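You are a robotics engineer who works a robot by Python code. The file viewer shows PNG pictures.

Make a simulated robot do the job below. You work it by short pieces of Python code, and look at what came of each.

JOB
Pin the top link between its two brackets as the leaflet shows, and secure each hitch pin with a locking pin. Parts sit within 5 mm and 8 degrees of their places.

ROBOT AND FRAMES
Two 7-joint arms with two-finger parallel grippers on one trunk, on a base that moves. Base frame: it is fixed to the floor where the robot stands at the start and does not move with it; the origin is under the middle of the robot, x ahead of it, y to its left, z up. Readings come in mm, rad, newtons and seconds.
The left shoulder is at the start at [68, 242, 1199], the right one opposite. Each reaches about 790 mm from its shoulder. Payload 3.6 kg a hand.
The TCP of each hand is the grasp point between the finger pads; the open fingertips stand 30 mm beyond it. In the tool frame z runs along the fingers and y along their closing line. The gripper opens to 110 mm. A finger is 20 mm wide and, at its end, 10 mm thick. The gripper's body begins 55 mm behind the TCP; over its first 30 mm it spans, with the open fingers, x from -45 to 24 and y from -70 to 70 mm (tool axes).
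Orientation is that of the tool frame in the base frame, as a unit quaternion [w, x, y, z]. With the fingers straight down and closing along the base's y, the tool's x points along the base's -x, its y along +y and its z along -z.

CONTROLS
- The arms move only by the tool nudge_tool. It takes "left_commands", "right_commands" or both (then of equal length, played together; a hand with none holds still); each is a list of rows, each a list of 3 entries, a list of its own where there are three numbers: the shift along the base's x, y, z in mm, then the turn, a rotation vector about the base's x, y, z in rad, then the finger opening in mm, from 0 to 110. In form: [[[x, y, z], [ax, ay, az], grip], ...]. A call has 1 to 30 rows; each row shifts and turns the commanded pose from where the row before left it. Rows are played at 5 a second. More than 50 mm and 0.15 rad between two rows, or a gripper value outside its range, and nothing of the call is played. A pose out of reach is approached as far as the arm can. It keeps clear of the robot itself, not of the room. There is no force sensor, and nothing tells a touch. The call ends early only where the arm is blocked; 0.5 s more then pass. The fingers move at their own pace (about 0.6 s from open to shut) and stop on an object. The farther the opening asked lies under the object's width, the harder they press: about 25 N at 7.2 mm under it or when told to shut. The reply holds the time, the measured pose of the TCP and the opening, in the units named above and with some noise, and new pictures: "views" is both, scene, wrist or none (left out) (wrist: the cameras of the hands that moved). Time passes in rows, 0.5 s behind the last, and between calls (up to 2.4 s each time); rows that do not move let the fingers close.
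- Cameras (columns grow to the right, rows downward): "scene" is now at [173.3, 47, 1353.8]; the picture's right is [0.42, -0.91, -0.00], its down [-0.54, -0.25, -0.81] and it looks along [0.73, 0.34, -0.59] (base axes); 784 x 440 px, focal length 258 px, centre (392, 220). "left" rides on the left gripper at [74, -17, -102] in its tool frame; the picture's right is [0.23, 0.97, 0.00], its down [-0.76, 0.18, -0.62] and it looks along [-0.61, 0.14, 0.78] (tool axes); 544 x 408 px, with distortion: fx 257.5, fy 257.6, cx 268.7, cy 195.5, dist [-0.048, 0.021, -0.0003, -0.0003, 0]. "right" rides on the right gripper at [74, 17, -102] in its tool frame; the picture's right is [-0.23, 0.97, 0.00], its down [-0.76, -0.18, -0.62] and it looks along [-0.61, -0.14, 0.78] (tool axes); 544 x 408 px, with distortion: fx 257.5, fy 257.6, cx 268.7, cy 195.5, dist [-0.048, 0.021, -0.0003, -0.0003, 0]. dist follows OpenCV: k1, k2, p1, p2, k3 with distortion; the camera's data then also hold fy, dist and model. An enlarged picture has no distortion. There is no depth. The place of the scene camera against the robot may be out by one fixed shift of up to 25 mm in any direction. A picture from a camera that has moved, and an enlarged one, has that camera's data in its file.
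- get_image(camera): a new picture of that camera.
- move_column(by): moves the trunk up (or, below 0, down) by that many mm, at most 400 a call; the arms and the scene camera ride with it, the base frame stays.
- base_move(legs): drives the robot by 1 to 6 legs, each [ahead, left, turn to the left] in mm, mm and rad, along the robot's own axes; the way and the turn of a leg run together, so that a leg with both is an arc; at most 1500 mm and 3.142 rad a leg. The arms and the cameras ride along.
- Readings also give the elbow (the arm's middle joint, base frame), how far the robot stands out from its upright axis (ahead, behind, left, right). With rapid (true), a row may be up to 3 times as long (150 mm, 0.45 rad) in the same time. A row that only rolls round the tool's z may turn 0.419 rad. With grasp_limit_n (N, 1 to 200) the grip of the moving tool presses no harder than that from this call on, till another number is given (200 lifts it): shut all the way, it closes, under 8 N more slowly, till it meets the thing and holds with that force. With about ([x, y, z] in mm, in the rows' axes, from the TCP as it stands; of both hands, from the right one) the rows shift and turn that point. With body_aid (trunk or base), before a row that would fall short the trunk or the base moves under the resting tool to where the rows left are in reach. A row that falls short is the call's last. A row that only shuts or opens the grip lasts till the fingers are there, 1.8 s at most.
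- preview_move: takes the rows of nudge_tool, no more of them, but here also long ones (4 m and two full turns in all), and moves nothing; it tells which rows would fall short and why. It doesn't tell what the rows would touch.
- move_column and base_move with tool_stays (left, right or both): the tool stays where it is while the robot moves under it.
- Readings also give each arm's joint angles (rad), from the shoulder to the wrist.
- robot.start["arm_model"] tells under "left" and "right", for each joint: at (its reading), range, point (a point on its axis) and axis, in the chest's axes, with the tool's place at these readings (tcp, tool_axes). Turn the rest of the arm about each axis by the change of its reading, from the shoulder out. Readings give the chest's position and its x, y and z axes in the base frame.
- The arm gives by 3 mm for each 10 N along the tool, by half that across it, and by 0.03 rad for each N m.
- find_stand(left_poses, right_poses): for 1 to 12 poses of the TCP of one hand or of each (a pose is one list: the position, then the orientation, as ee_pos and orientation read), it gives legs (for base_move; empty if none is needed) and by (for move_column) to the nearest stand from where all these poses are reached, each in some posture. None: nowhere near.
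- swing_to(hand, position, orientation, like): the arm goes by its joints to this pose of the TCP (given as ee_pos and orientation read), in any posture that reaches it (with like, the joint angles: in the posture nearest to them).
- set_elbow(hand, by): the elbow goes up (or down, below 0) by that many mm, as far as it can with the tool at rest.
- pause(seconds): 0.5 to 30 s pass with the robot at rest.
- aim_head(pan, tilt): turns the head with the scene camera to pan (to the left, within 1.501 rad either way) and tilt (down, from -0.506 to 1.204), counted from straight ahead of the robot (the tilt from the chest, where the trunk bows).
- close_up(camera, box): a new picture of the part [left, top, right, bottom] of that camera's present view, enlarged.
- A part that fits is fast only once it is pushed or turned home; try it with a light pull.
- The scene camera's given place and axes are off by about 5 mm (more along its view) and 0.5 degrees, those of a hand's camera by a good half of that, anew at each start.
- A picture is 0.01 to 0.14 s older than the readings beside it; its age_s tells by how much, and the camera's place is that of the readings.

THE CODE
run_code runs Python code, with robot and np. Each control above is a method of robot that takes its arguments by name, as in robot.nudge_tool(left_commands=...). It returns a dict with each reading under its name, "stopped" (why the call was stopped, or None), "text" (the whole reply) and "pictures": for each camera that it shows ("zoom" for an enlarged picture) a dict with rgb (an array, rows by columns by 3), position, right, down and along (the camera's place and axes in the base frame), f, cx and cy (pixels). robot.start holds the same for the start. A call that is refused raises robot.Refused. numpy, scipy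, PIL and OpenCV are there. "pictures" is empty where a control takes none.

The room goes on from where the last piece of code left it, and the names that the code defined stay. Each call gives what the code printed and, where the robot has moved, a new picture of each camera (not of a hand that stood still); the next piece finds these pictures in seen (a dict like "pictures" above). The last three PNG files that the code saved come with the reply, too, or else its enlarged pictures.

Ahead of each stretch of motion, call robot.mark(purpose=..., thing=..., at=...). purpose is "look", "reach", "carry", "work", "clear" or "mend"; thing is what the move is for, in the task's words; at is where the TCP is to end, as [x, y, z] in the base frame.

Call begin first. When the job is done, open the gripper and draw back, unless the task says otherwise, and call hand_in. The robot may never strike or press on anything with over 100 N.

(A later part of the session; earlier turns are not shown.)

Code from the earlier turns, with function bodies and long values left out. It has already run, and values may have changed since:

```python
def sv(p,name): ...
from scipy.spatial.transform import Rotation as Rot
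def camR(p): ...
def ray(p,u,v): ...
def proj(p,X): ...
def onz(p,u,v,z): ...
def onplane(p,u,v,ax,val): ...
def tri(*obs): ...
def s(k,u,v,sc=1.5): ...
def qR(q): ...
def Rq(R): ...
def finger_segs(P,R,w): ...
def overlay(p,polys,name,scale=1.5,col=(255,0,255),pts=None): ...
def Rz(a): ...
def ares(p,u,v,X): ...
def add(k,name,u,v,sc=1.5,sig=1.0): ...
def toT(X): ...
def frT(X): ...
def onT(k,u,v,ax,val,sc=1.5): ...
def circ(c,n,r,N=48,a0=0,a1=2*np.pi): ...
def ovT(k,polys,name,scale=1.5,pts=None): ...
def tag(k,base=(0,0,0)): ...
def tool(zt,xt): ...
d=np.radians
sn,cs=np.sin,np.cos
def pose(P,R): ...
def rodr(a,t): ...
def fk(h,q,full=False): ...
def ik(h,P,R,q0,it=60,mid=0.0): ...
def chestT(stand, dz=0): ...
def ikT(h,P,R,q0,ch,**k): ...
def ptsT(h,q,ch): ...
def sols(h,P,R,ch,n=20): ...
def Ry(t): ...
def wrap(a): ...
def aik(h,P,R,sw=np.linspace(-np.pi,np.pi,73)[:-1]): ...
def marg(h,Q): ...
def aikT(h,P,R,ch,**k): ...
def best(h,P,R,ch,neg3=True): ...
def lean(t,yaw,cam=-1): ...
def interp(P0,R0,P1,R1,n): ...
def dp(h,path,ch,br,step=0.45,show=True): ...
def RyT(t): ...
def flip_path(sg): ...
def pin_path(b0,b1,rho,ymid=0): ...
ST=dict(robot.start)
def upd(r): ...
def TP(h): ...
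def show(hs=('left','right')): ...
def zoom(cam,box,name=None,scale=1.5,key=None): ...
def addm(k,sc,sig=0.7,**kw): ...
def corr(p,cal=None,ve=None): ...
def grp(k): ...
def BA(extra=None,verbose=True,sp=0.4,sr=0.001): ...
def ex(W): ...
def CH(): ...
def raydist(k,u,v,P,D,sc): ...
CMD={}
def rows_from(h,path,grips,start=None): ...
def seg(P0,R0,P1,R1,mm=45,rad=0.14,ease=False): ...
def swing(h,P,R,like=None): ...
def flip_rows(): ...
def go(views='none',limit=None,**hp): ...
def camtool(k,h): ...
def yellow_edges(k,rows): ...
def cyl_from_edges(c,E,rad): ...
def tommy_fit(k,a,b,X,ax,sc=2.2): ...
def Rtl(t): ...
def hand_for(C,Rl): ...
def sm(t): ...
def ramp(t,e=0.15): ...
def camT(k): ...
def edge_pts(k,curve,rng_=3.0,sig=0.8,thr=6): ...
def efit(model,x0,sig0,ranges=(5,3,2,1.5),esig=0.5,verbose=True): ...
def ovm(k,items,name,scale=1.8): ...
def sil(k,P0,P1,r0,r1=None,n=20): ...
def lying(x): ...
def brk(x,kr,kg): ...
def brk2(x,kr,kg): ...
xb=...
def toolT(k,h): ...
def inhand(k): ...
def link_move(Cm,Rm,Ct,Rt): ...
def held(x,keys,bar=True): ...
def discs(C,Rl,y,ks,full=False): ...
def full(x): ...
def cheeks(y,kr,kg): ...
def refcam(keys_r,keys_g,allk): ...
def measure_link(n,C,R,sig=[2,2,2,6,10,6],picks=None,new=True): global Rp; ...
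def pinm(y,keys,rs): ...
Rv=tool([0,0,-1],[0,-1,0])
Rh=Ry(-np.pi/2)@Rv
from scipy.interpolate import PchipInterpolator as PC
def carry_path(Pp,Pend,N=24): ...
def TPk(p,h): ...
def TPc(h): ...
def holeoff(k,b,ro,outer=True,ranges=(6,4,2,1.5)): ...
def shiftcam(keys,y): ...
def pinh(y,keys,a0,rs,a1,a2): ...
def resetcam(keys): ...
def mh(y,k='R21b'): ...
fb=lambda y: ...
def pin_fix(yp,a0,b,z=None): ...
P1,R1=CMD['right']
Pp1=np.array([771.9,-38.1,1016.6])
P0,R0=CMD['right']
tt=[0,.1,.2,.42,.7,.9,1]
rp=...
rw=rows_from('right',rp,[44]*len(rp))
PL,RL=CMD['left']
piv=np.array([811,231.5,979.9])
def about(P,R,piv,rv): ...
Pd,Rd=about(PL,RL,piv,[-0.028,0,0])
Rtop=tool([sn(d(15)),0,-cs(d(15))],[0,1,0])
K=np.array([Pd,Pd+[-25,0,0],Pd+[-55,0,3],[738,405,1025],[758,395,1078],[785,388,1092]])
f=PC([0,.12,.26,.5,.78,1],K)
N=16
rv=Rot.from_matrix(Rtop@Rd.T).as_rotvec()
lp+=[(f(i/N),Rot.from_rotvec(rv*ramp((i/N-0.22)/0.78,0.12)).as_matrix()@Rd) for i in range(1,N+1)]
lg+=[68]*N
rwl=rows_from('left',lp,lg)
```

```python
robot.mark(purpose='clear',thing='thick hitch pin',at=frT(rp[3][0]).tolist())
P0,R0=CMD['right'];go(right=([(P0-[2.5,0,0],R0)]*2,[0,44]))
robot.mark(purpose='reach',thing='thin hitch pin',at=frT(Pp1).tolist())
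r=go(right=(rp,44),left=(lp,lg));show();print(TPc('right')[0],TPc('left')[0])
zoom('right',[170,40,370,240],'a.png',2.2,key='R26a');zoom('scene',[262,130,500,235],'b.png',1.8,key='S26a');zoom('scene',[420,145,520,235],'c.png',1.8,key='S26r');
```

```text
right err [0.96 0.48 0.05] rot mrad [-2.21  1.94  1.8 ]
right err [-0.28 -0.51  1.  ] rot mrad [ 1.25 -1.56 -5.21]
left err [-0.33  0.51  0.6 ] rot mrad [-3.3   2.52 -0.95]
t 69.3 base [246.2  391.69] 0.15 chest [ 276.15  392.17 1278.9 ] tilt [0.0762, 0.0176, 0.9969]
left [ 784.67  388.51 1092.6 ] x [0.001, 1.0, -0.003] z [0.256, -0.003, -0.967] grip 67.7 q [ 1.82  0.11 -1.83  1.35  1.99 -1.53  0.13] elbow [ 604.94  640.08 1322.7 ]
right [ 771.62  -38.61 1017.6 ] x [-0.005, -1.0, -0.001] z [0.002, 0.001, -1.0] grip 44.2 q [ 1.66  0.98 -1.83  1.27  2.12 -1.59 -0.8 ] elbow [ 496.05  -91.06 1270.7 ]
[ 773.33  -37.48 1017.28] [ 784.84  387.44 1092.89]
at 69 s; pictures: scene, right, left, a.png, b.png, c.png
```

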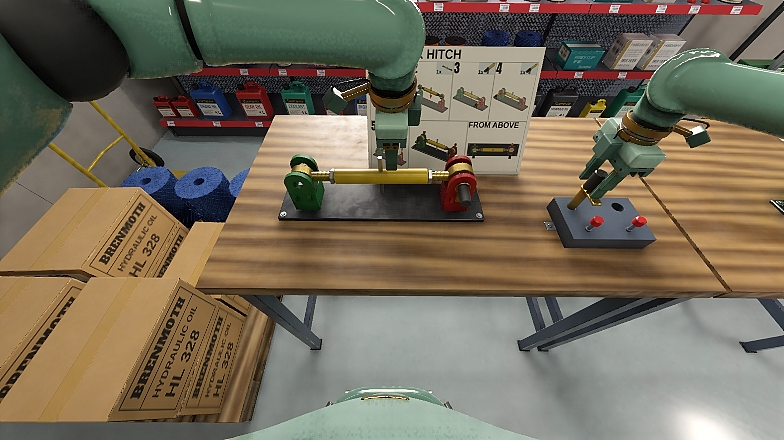

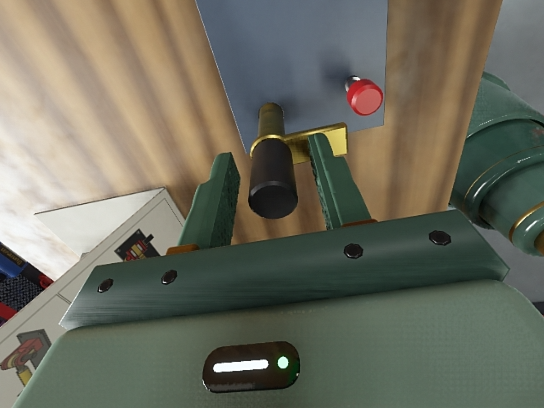

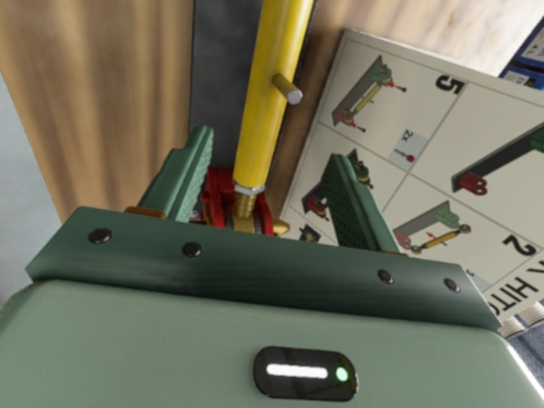

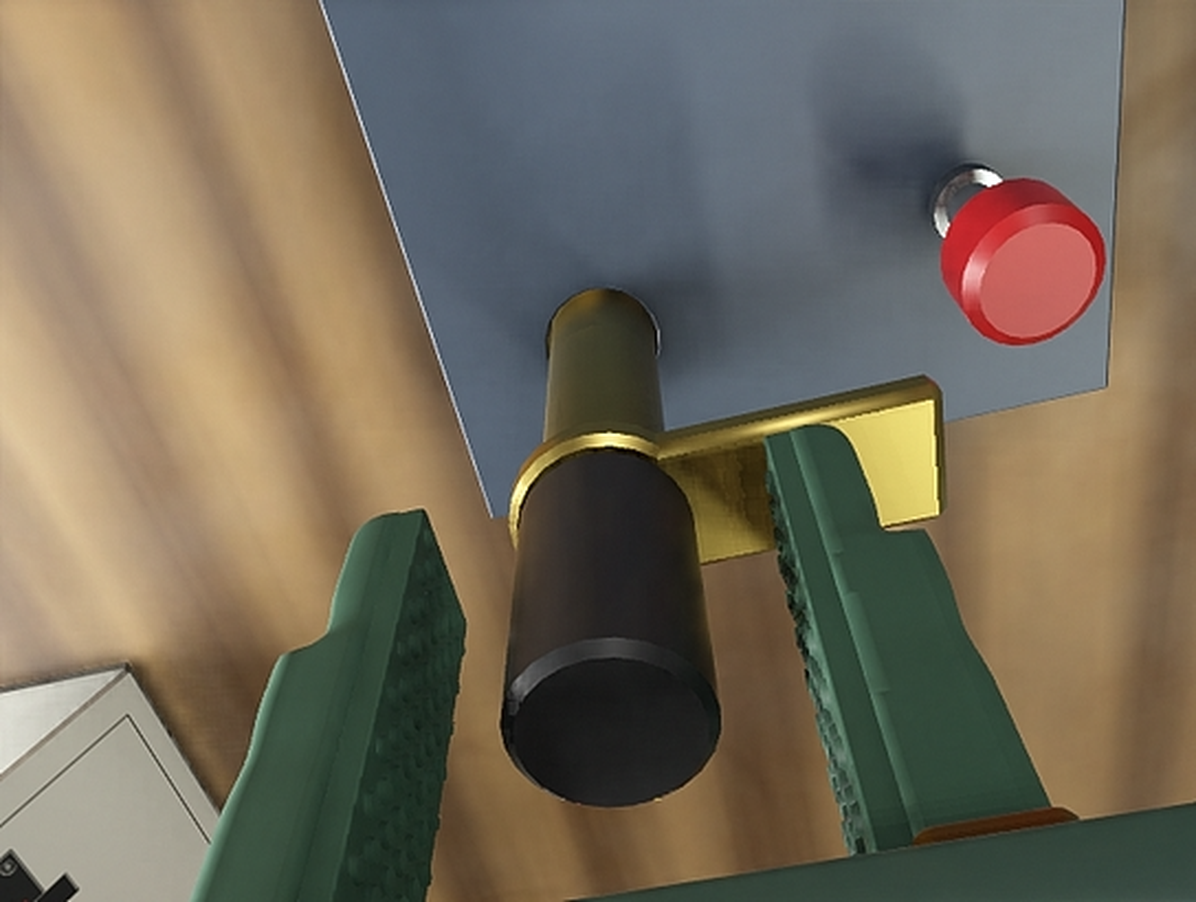

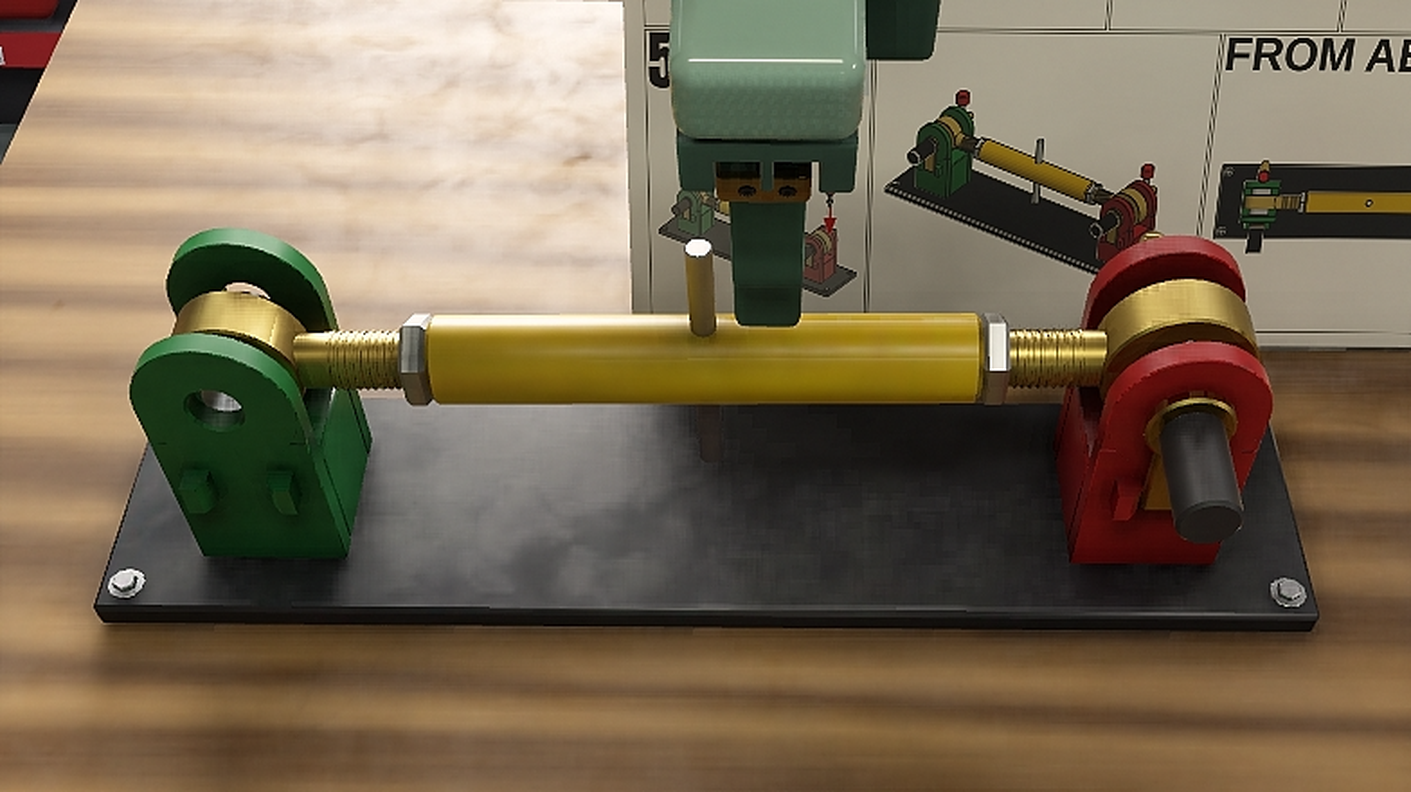

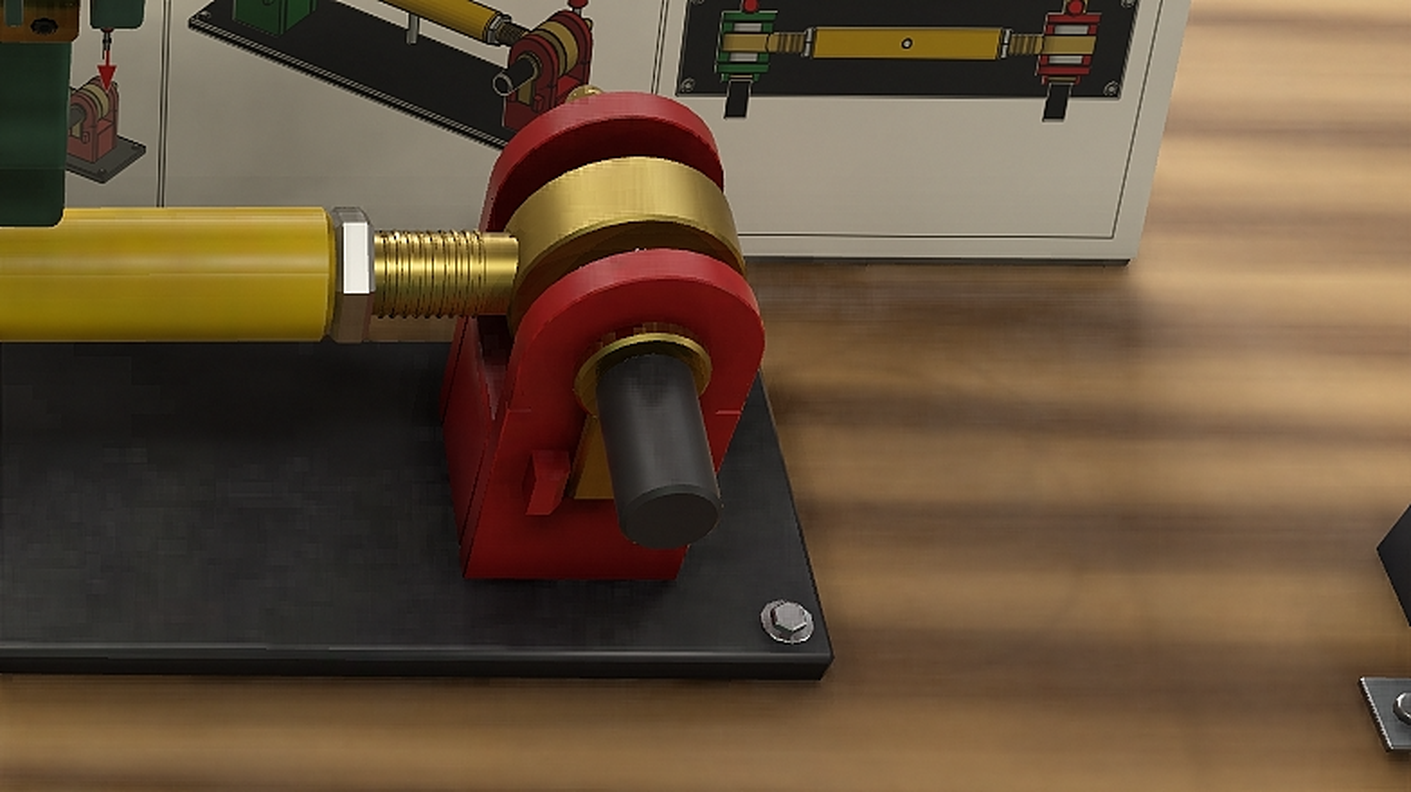

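```python
zoom('left',[190,150,310,240],'a.png',2.2,key='L26a')
def carry2(Pp,Pend,N=20):
    K=np.array([Pp+[0,0,52],Pp+[-4,0,64],[748,Pp[1]+10,1078],[690,Pp[1]+65,1062],Pend]);f=PC([0,0.14,0.36,0.68,1],K)
    return [(f(i/N),Ry(-np.pi/2*ramp(i/N/0.8,0.15))@Rv) for i in range(1,N+1)]
for sh,apre in((140,628),(140,636),(160,632)):
    c2=carry2(Pp1,np.array([632,110,1035.]))
    pv=[(Pp1+[0,0,52],Rv)]+c2[1::2]+[(np.array([apre,300,1000.]),Rh),(np.array([apre,591-sh,980.]),Rh),(np.array([690,591-sh,980.]),Rh),(np.array([744,591-sh,980.]),Rh)]
    Pt=np.array([811,495-sh,975.])-3*Rtop[:,2]
    pl=[CMD['left']]*(len(pv)-4)+[(Pt-60*Rtop[:,2],Rtop)]+[(Pt,Rtop)]*3
    print(sh,apre,robot.preview_move(right_commands=rows_from('right',pv,[44]*len(pv)),left_commands=rows_from('left',pl,[68]*len(pl)))['text'])
```

```text
140 628 every row is in reach
140 636 every row is in reach
160 632 every row is in reach
at 69 s; pictures: scene, a.png
```

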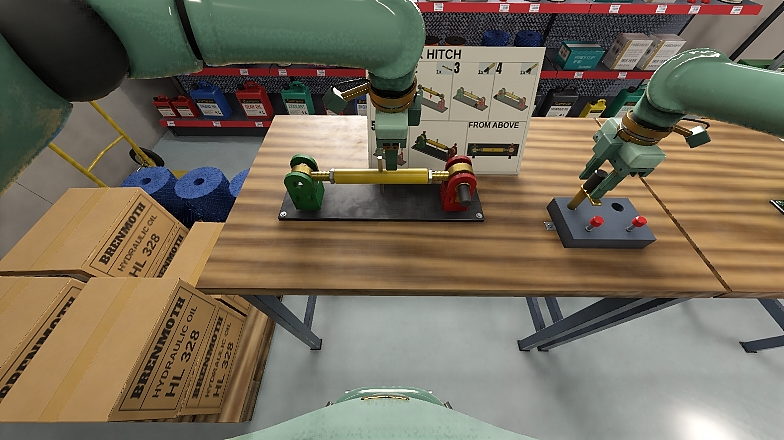

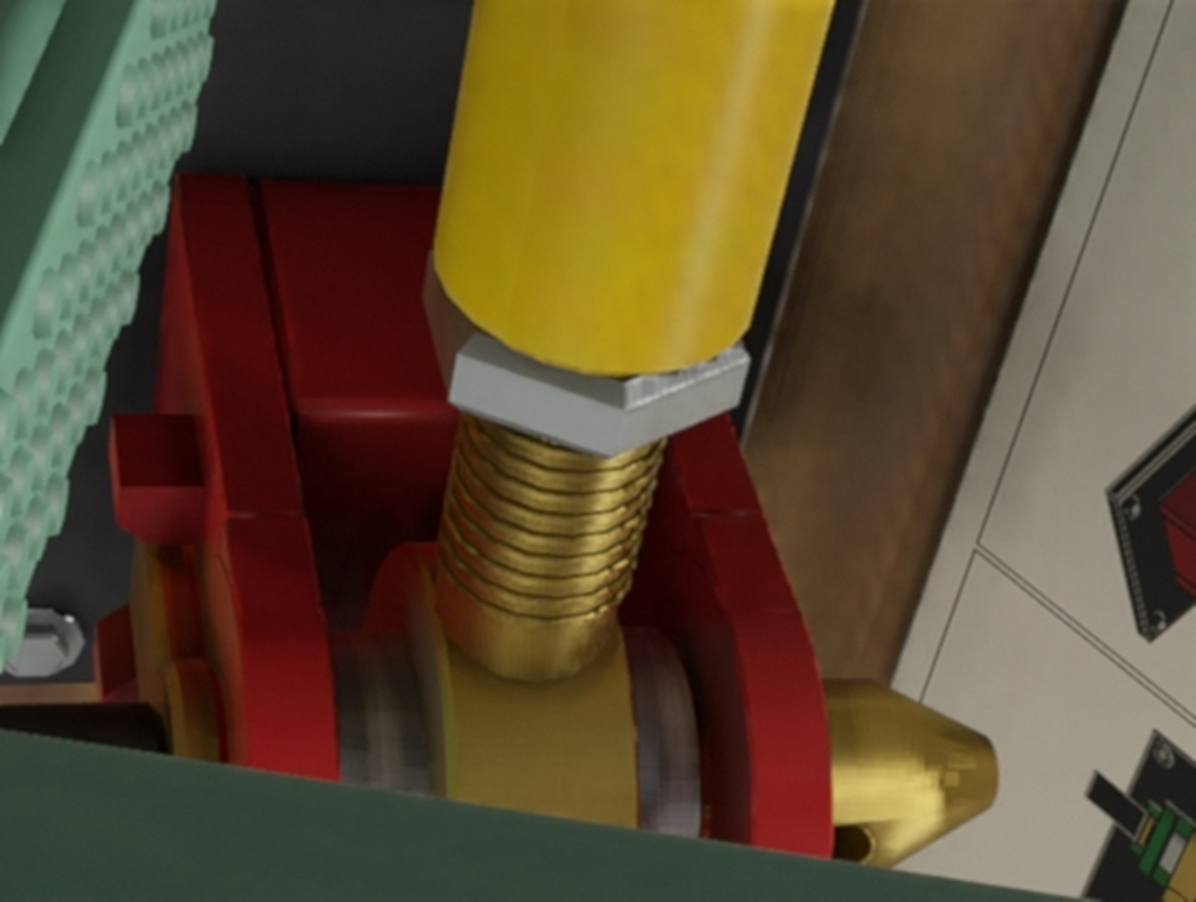

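```python
r=go(right=([CMD['right']],0));print(ST['right_grip_width'],TPc('right')[0]);zgrip=TPc('right')[0][2]
robot.mark(purpose='carry',thing='thin hitch pin',at=frT([628,591,980]).tolist())
c2=carry2(Pp1,np.array([632,110,1035.]))
r=go(right=([(Pp1+[0,0,z_],Rv) for z_ in(2,7,16,28,41,52)]+c2,0));show();print(TPc('right')[0])
zoom('right',[170,40,370,240],'a.png',2.2,key='R27a');zoom('scene',[470,150,600,280],'b.png',1.8,key='S27a');
```

```text
right err [-0.27 -0.92  1.3 ] rot mrad [ 3.13  2.5  -3.65]
23.0 [ 772.76  -39.11 1017.31]
right err [1.96 0.6  1.8 ] rot mrad [6.85 7.28 6.96]
t 75.8 base [246.29 391.67] 0.15 chest [ 275.67  391.86 1279.1 ] tilt [0.0755, 0.0173, 0.997]
left [ 784.79  388.59 1092.8 ] x [0.001, 1.0, -0.003] z [0.256, -0.003, -0.967] grip 67.7 q [ 1.83  0.11 -1.84  1.35  2.   -1.52  0.12] elbow [ 602.41  638.4  1327.6 ]
right [ 633.96  110.6  1036.8 ] x [0.007, -1.0, -0.007] z [1.0, 0.007, -0.007] grip 23.0 q [ 1.06  1.21 -2.06  2.35 -0.48 -1.77  1.04] elbow [ 404.89 -131.67 1194.3 ]
[ 633.06  110.39 1037.44]
at 76 s; pictures: scene, right, a.png, b.png
```

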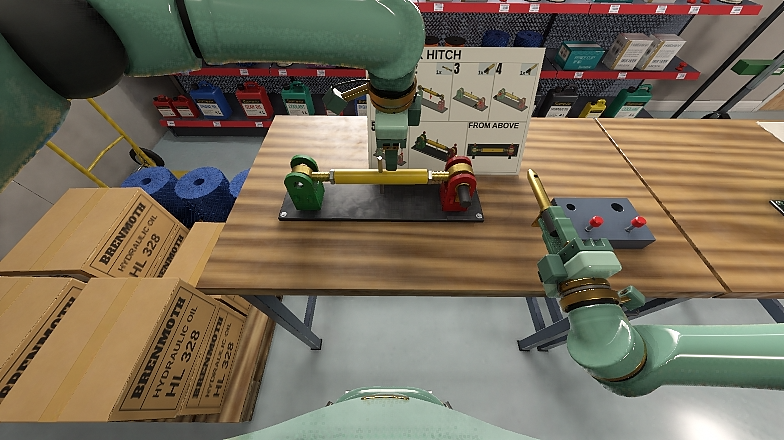

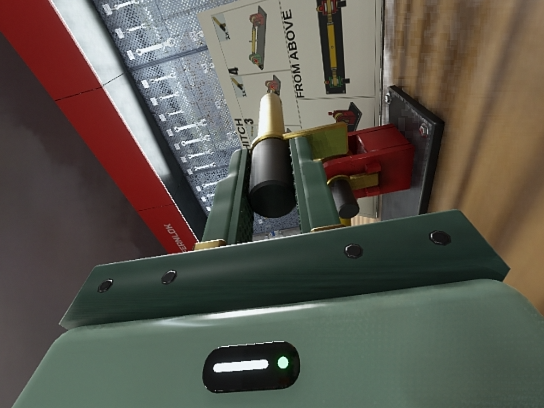

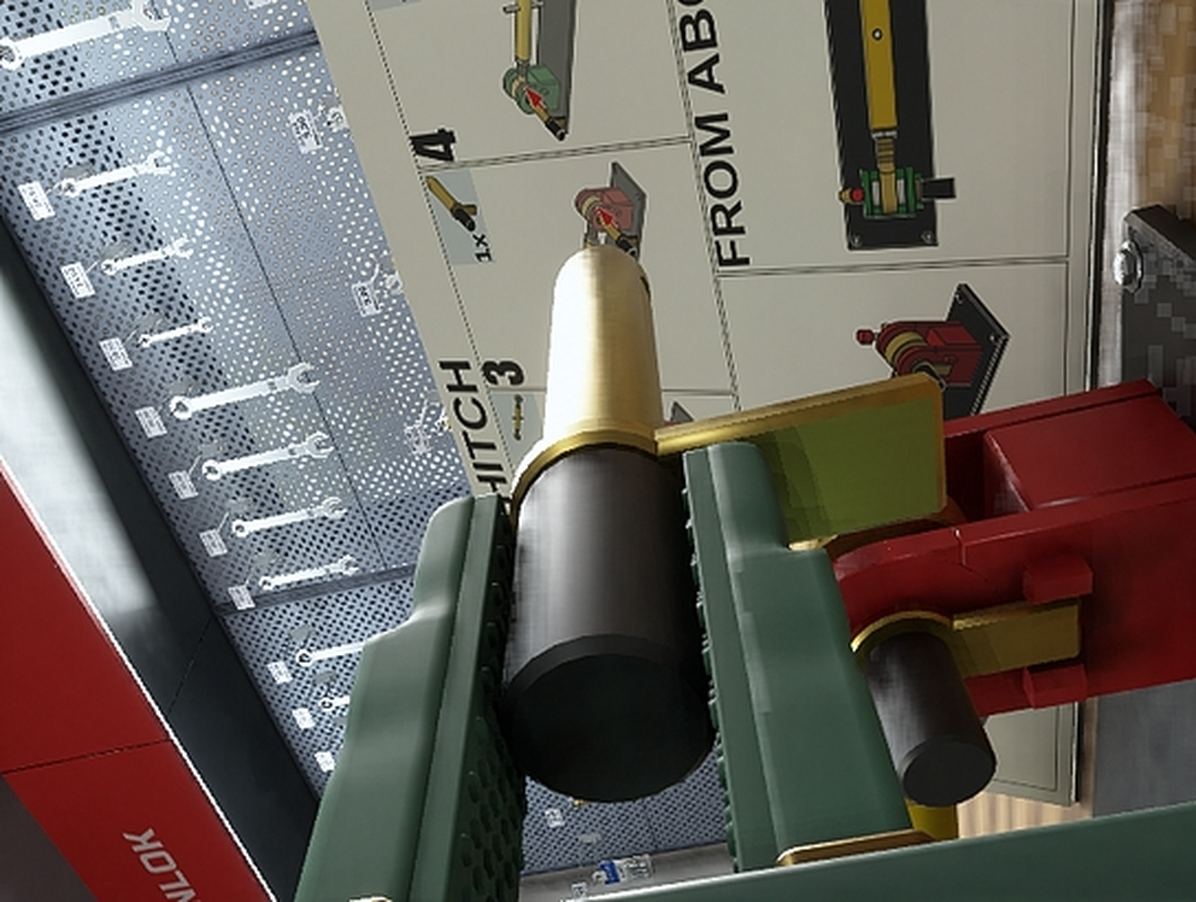

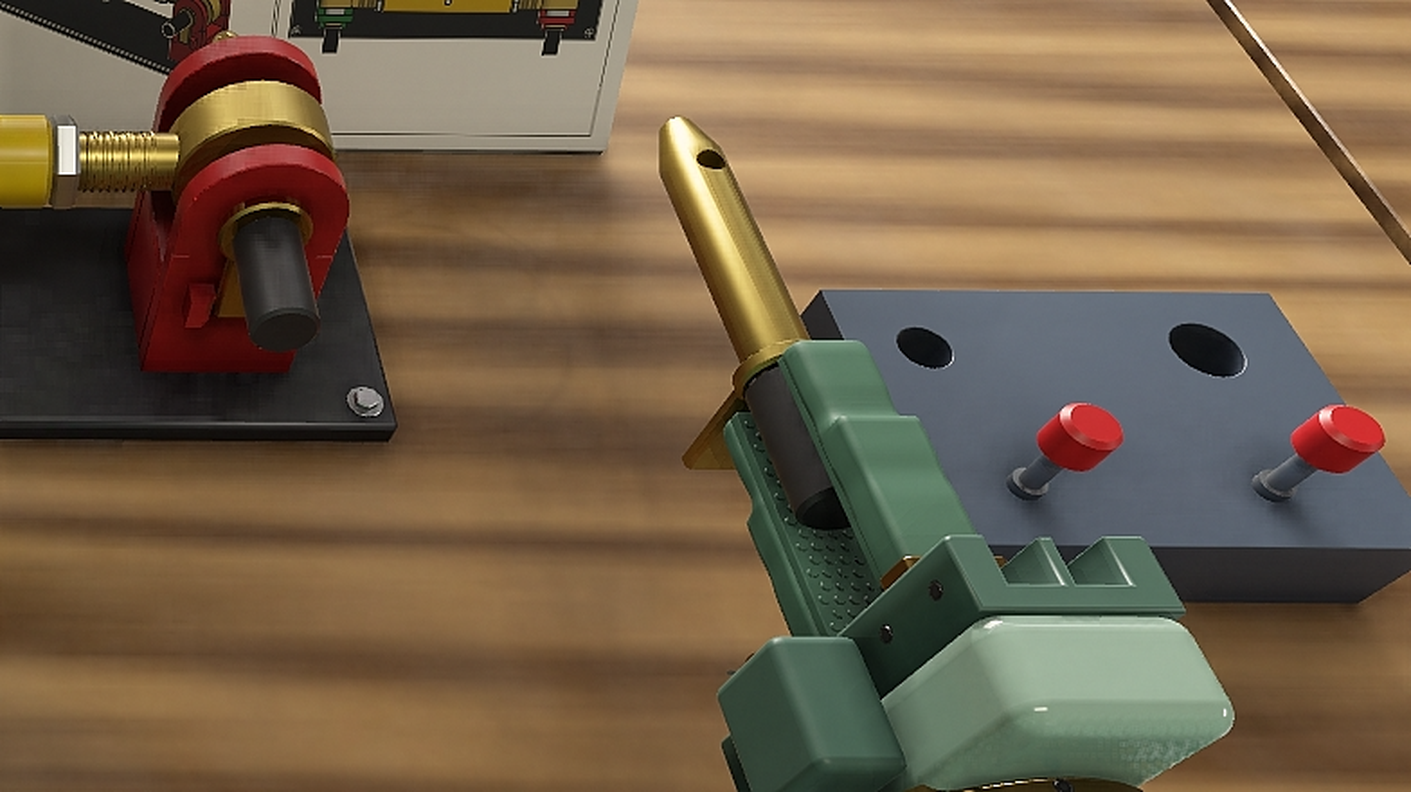

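```python
def base(legs,**kw):
    b0=np.array(ST['robot x, y, heading'],float);r=upd(robot.base_move(legs=legs,**kw));b1=np.array(ST['robot x, y, heading'],float)
    for h in CMD:
        P,R=CMD[h];dR=Rz(b1[2]-b0[2]);CMD[h]=(toT(np.r_[b1[:2],0])+dR@(P-toT(np.r_[b0[:2],0])),dR@R);print(h,'cmd-meas',CMD[h][0]-TP(h)[0])
    return r
r=base([[0,140,0]]);show()
zoom('scene',[330,130,580,240],'a.png',1.8,key='S28a');zoom('left',[170,0,370,200],'b.png',2.2,key='L28a');
```

```text
right cmd-meas [-2.85 -4.08 -0.4 ]
left cmd-meas [-0.03 -4.33  0.6 ]
t 77.5 base [244.87 532.07] 0.15 chest [ 273.69  536.19 1279.9 ] tilt [0.0753, 0.0183, 0.997]
left [ 783.6   532.73 1091.4 ] x [-0.001, 1.0, -0.004] z [0.257, -0.003, -0.967] grip 67.7 q [ 1.83  0.11 -1.84  1.35  2.   -1.52  0.12] elbow [ 597.8   781.07 1324.4 ]
right [ 633.42  254.49 1035.4 ] x [-0.005, -1.0, 0.002] z [1.0, -0.005, -0.004] grip 23.0 q [ 1.06  1.2  -2.05  2.35 -0.46 -1.79  1.03] elbow [ 403.23   12.68 1192.6 ]
at 77 s; pictures: scene, right, left, a.png, b.png
```

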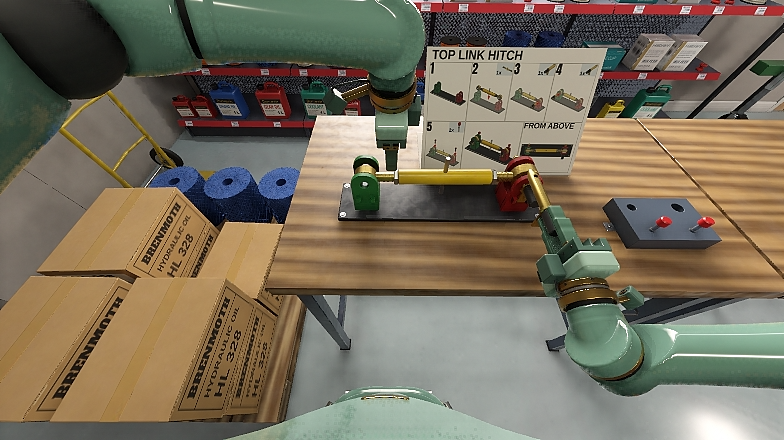

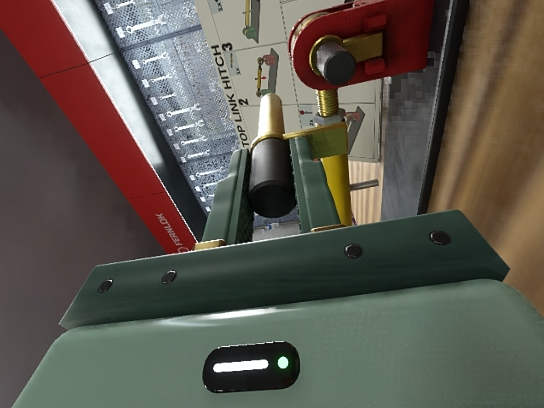

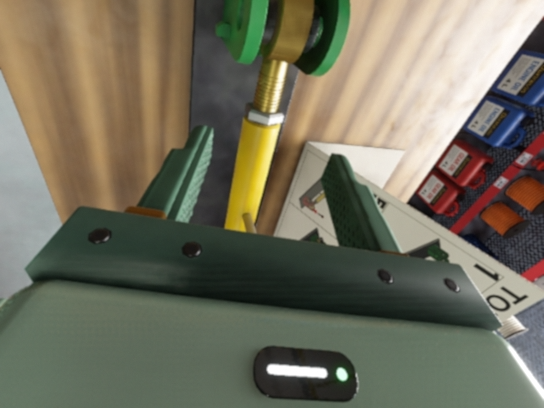

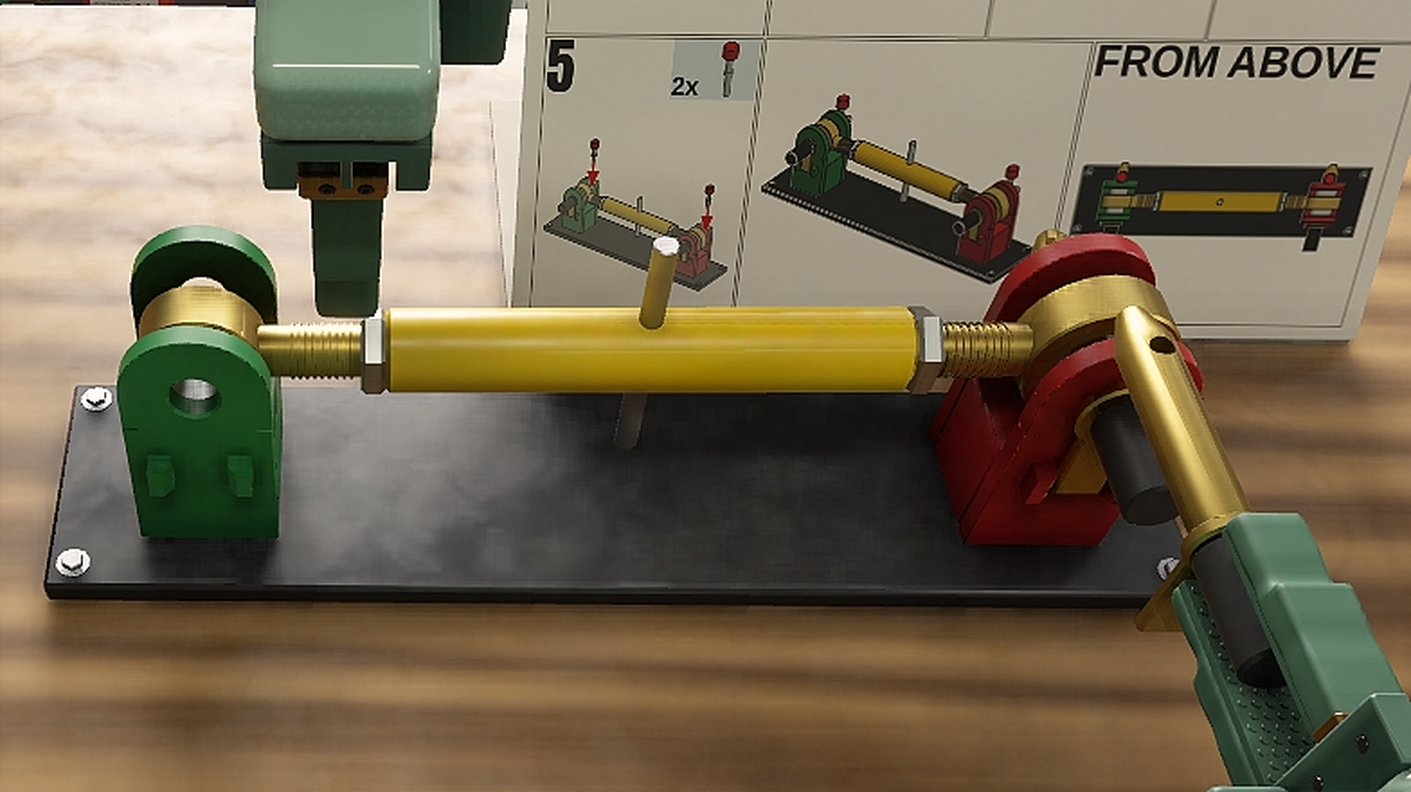

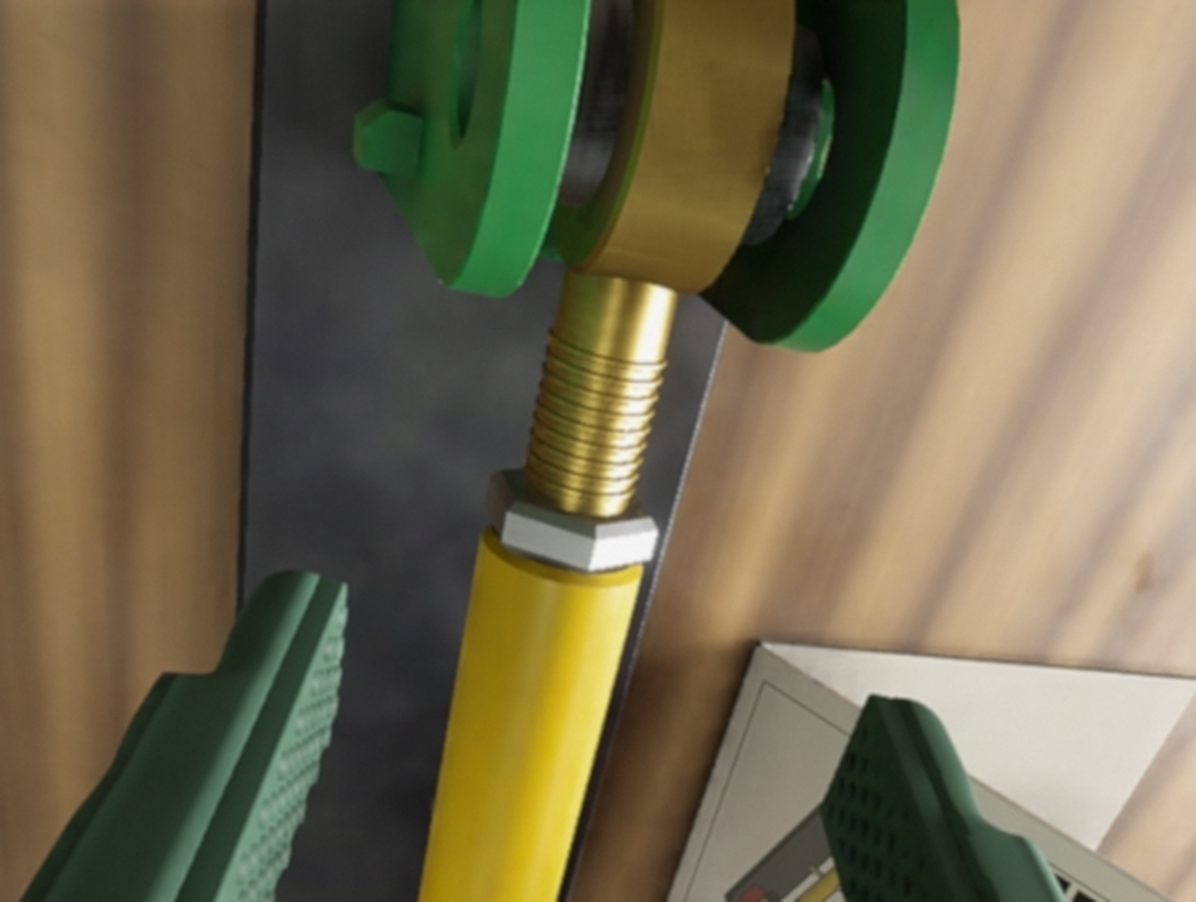

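```python
zoom('scene',[335,145,425,225],None,key='S28g')
yS,itS=holeoff('S28g',xb[1],11.0)
Xa=onT('S28a',388,350,0,800,1.8);print('barrel end',Xa)
E=[raydist('L28a',u,v,np.array([811,495,972.]),[0,1,-0.028],2.2) for u,v in((452,720),(603,720))];print(E)
Pt=np.array([810.8,495,971.9])-4*Rtop[:,2]
CMD['left']=(TP('left')[0],CMD['left'][1]);CMD['right']=(TP('right')[0],CMD['right'][1])
P0,R0=CMD['right'];Pq=np.array([626,591.0,981.2]);N=15
f=PC([0,.3,.7,1],np.array([P0,[628,345,1012],[626,520,983],Pq]))
rp=[(f(ramp(i/13,0.25)),Rh) for i in range(1,N+1)]
PL,RL=CMD['left'];g=PC([0,.5,1],np.array([PL,Pt-62*Rtop[:,2],Pt]))
lp=[(g(ramp((i-3)/12,0.3)),Rtop) for i in range(1,N+1)]
for a,b in zip(rp,lp): print(a[0],b[0])
print(robot.preview_move(right_commands=rows_from('right',rp,[0]*N),left_commands=rows_from('left',lp,[56]*N))['text'])
```

```text
fit [ 0.3   0.01  9.79 29.28] sd [0.05 0.06 0.04 0.07] med px 0.1917174658235595 n 88
barrel end [800.   515.83 984.75]
[np.float64(-15.091026079109042), np.float64(18.53218026720443)]
[ 633.05  258.39 1034.13] [ 783.6   532.73 1091.4 ]
[ 631.96  270.69 1030.36] [ 783.6   532.73 1091.4 ]
[ 630.28  293.19 1024.13] [ 783.6   532.73 1091.4 ]
[ 628.6   325.53 1016.28] [ 783.84  530.86 1089.62]
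[ 627.64  362.81 1008.26] [ 784.61  525.29 1084.26]
[626.9  409.84 998.91] [ 786.03  516.39 1075.24]
[626.34 459.94 990.06] [ 788.25  505.8  1062.7 ]
[626.04 504.28 984.1 ] [ 790.86  497.95 1049.29]
[626.   536.55 982.44] [ 793.72  495.   1035.65]
[626.   563.12 981.65] [ 796.91  495.   1021.78]
[626.   580.14 981.29] [ 800.53  495.   1007.66]
[626.   588.54 981.21] [804.33 495.   994.02]
[626.  591.  981.2] [807.29 495.   983.92]
[626.  591.  981.2] [809.14 495.   977.81]
[626.  591.  981.2] [809.76 495.   975.76]
every row is in reach
at 77 s; pictures: scene, 202_zoom.png
```

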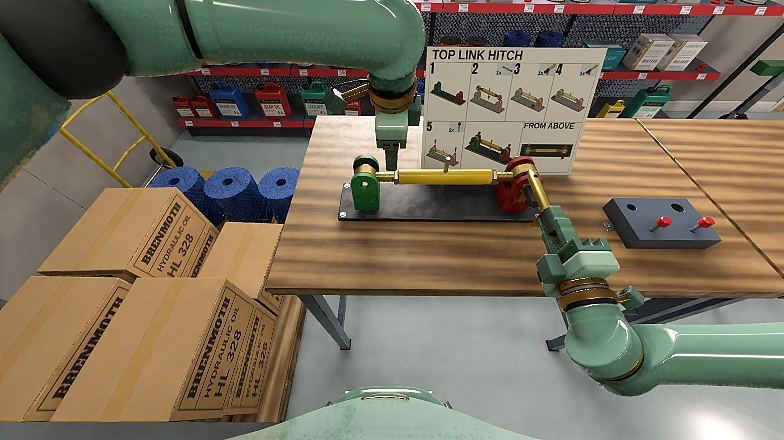

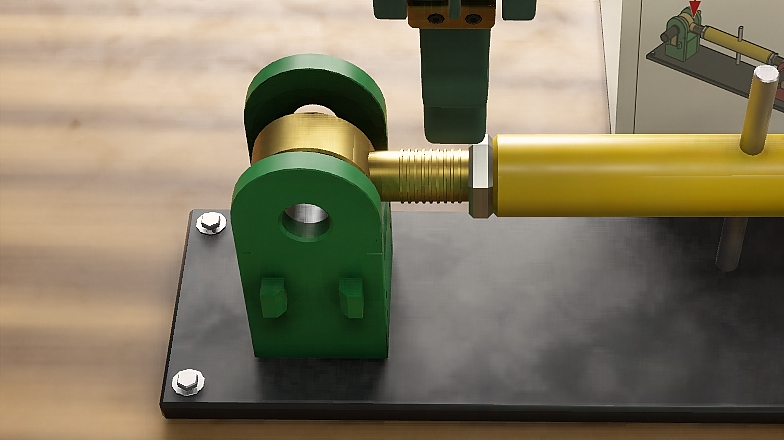

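```python
N=17
rp=[(f(ramp(i/13,0.25)),Rh) for i in range(1,N+1)];lp=[(g(ramp((i-5)/12,0.3)),Rtop) for i in range(1,N+1)]
r=go(right=(rp,0),left=(lp,56));show();print(TPc('right')[0],TPc('left')[0])
zoom('left',[170,60,370,240],'a.png',2.2,key='L29a');zoom('scene',[330,140,450,260],'b.png',1.8,key='S29a');zoom('right',[225,45,315,113],'c.png',2.2,key='R29b');
```

```text
Traceback (most recent call last):
  File "code65", line 3, in <module>
    r=go(right=(rp,0),left=(lp,56));show();print(TPc('right')[0],TPc('left')[0])
  File "code27", line 7, in go
    r=upd(robot.nudge_tool(views=views,**kw))
          ~~~~~~~~~~~~~~~~^^^^^^^^^^^^^^^^^^
Refused: row 7 steps farther than a row can; nothing moved
at 77 s; pictures: scene
```

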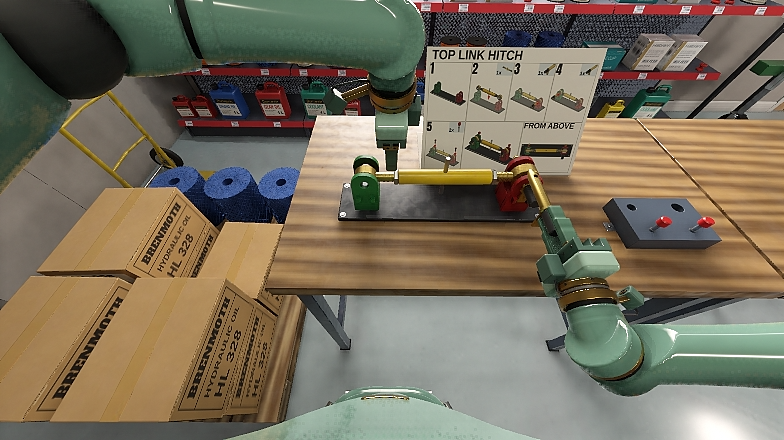

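```python
N=18
rp=[(f(ramp(i/14,0.22)),Rh) for i in range(1,N+1)];lp=[(g(ramp((i-6)/12,0.3)),Rtop) for i in range(1,N+1)]
r=go(right=(rp,0),left=(lp,56));show();print(TPc('right')[0],TPc('left')[0])
zoom('left',[170,60,370,240],'a.png',2.2,key='L29a');zoom('scene',[330,140,450,260],'b.png',1.8,key='S29a');zoom('right',[225,45,315,113],'c.png',2.2,key='R29b');
```

```text
right err [-0.04  0.31  0.9 ] rot mrad [-1.54  4.2  -4.96]
left err [ 0.64 -1.79  0.94] rot mrad [-3.5   2.36  0.6 ]
t 81.3 base [244.87 531.66] 0.15 chest [ 273.33  534.12 1279.9 ] tilt [0.0757, 0.0176, 0.997]
left [810.41 493.21 976.7 ] x [-0.001, 1.0, -0.004] z [0.257, -0.003, -0.967] grip 55.8 q [ 1.55 -0.1  -1.87  0.95  1.8  -1.37 -0.05] elbow [ 598.68  722.21 1241.1 ]
right [625.96 591.31 982.1 ] x [-0.005, -1.0, 0.002] z [1.0, -0.005, -0.004] grip 23.0 q [ 0.71  0.05 -1.76  1.69 -0.17 -2.21  0.83] elbow [ 475.16  308.08 1022.8 ]
[625.55 592.34 982.68] [811.99 494.22 976.61]
at 81 s; pictures: scene, right, left, a.png, b.png, c.png
```

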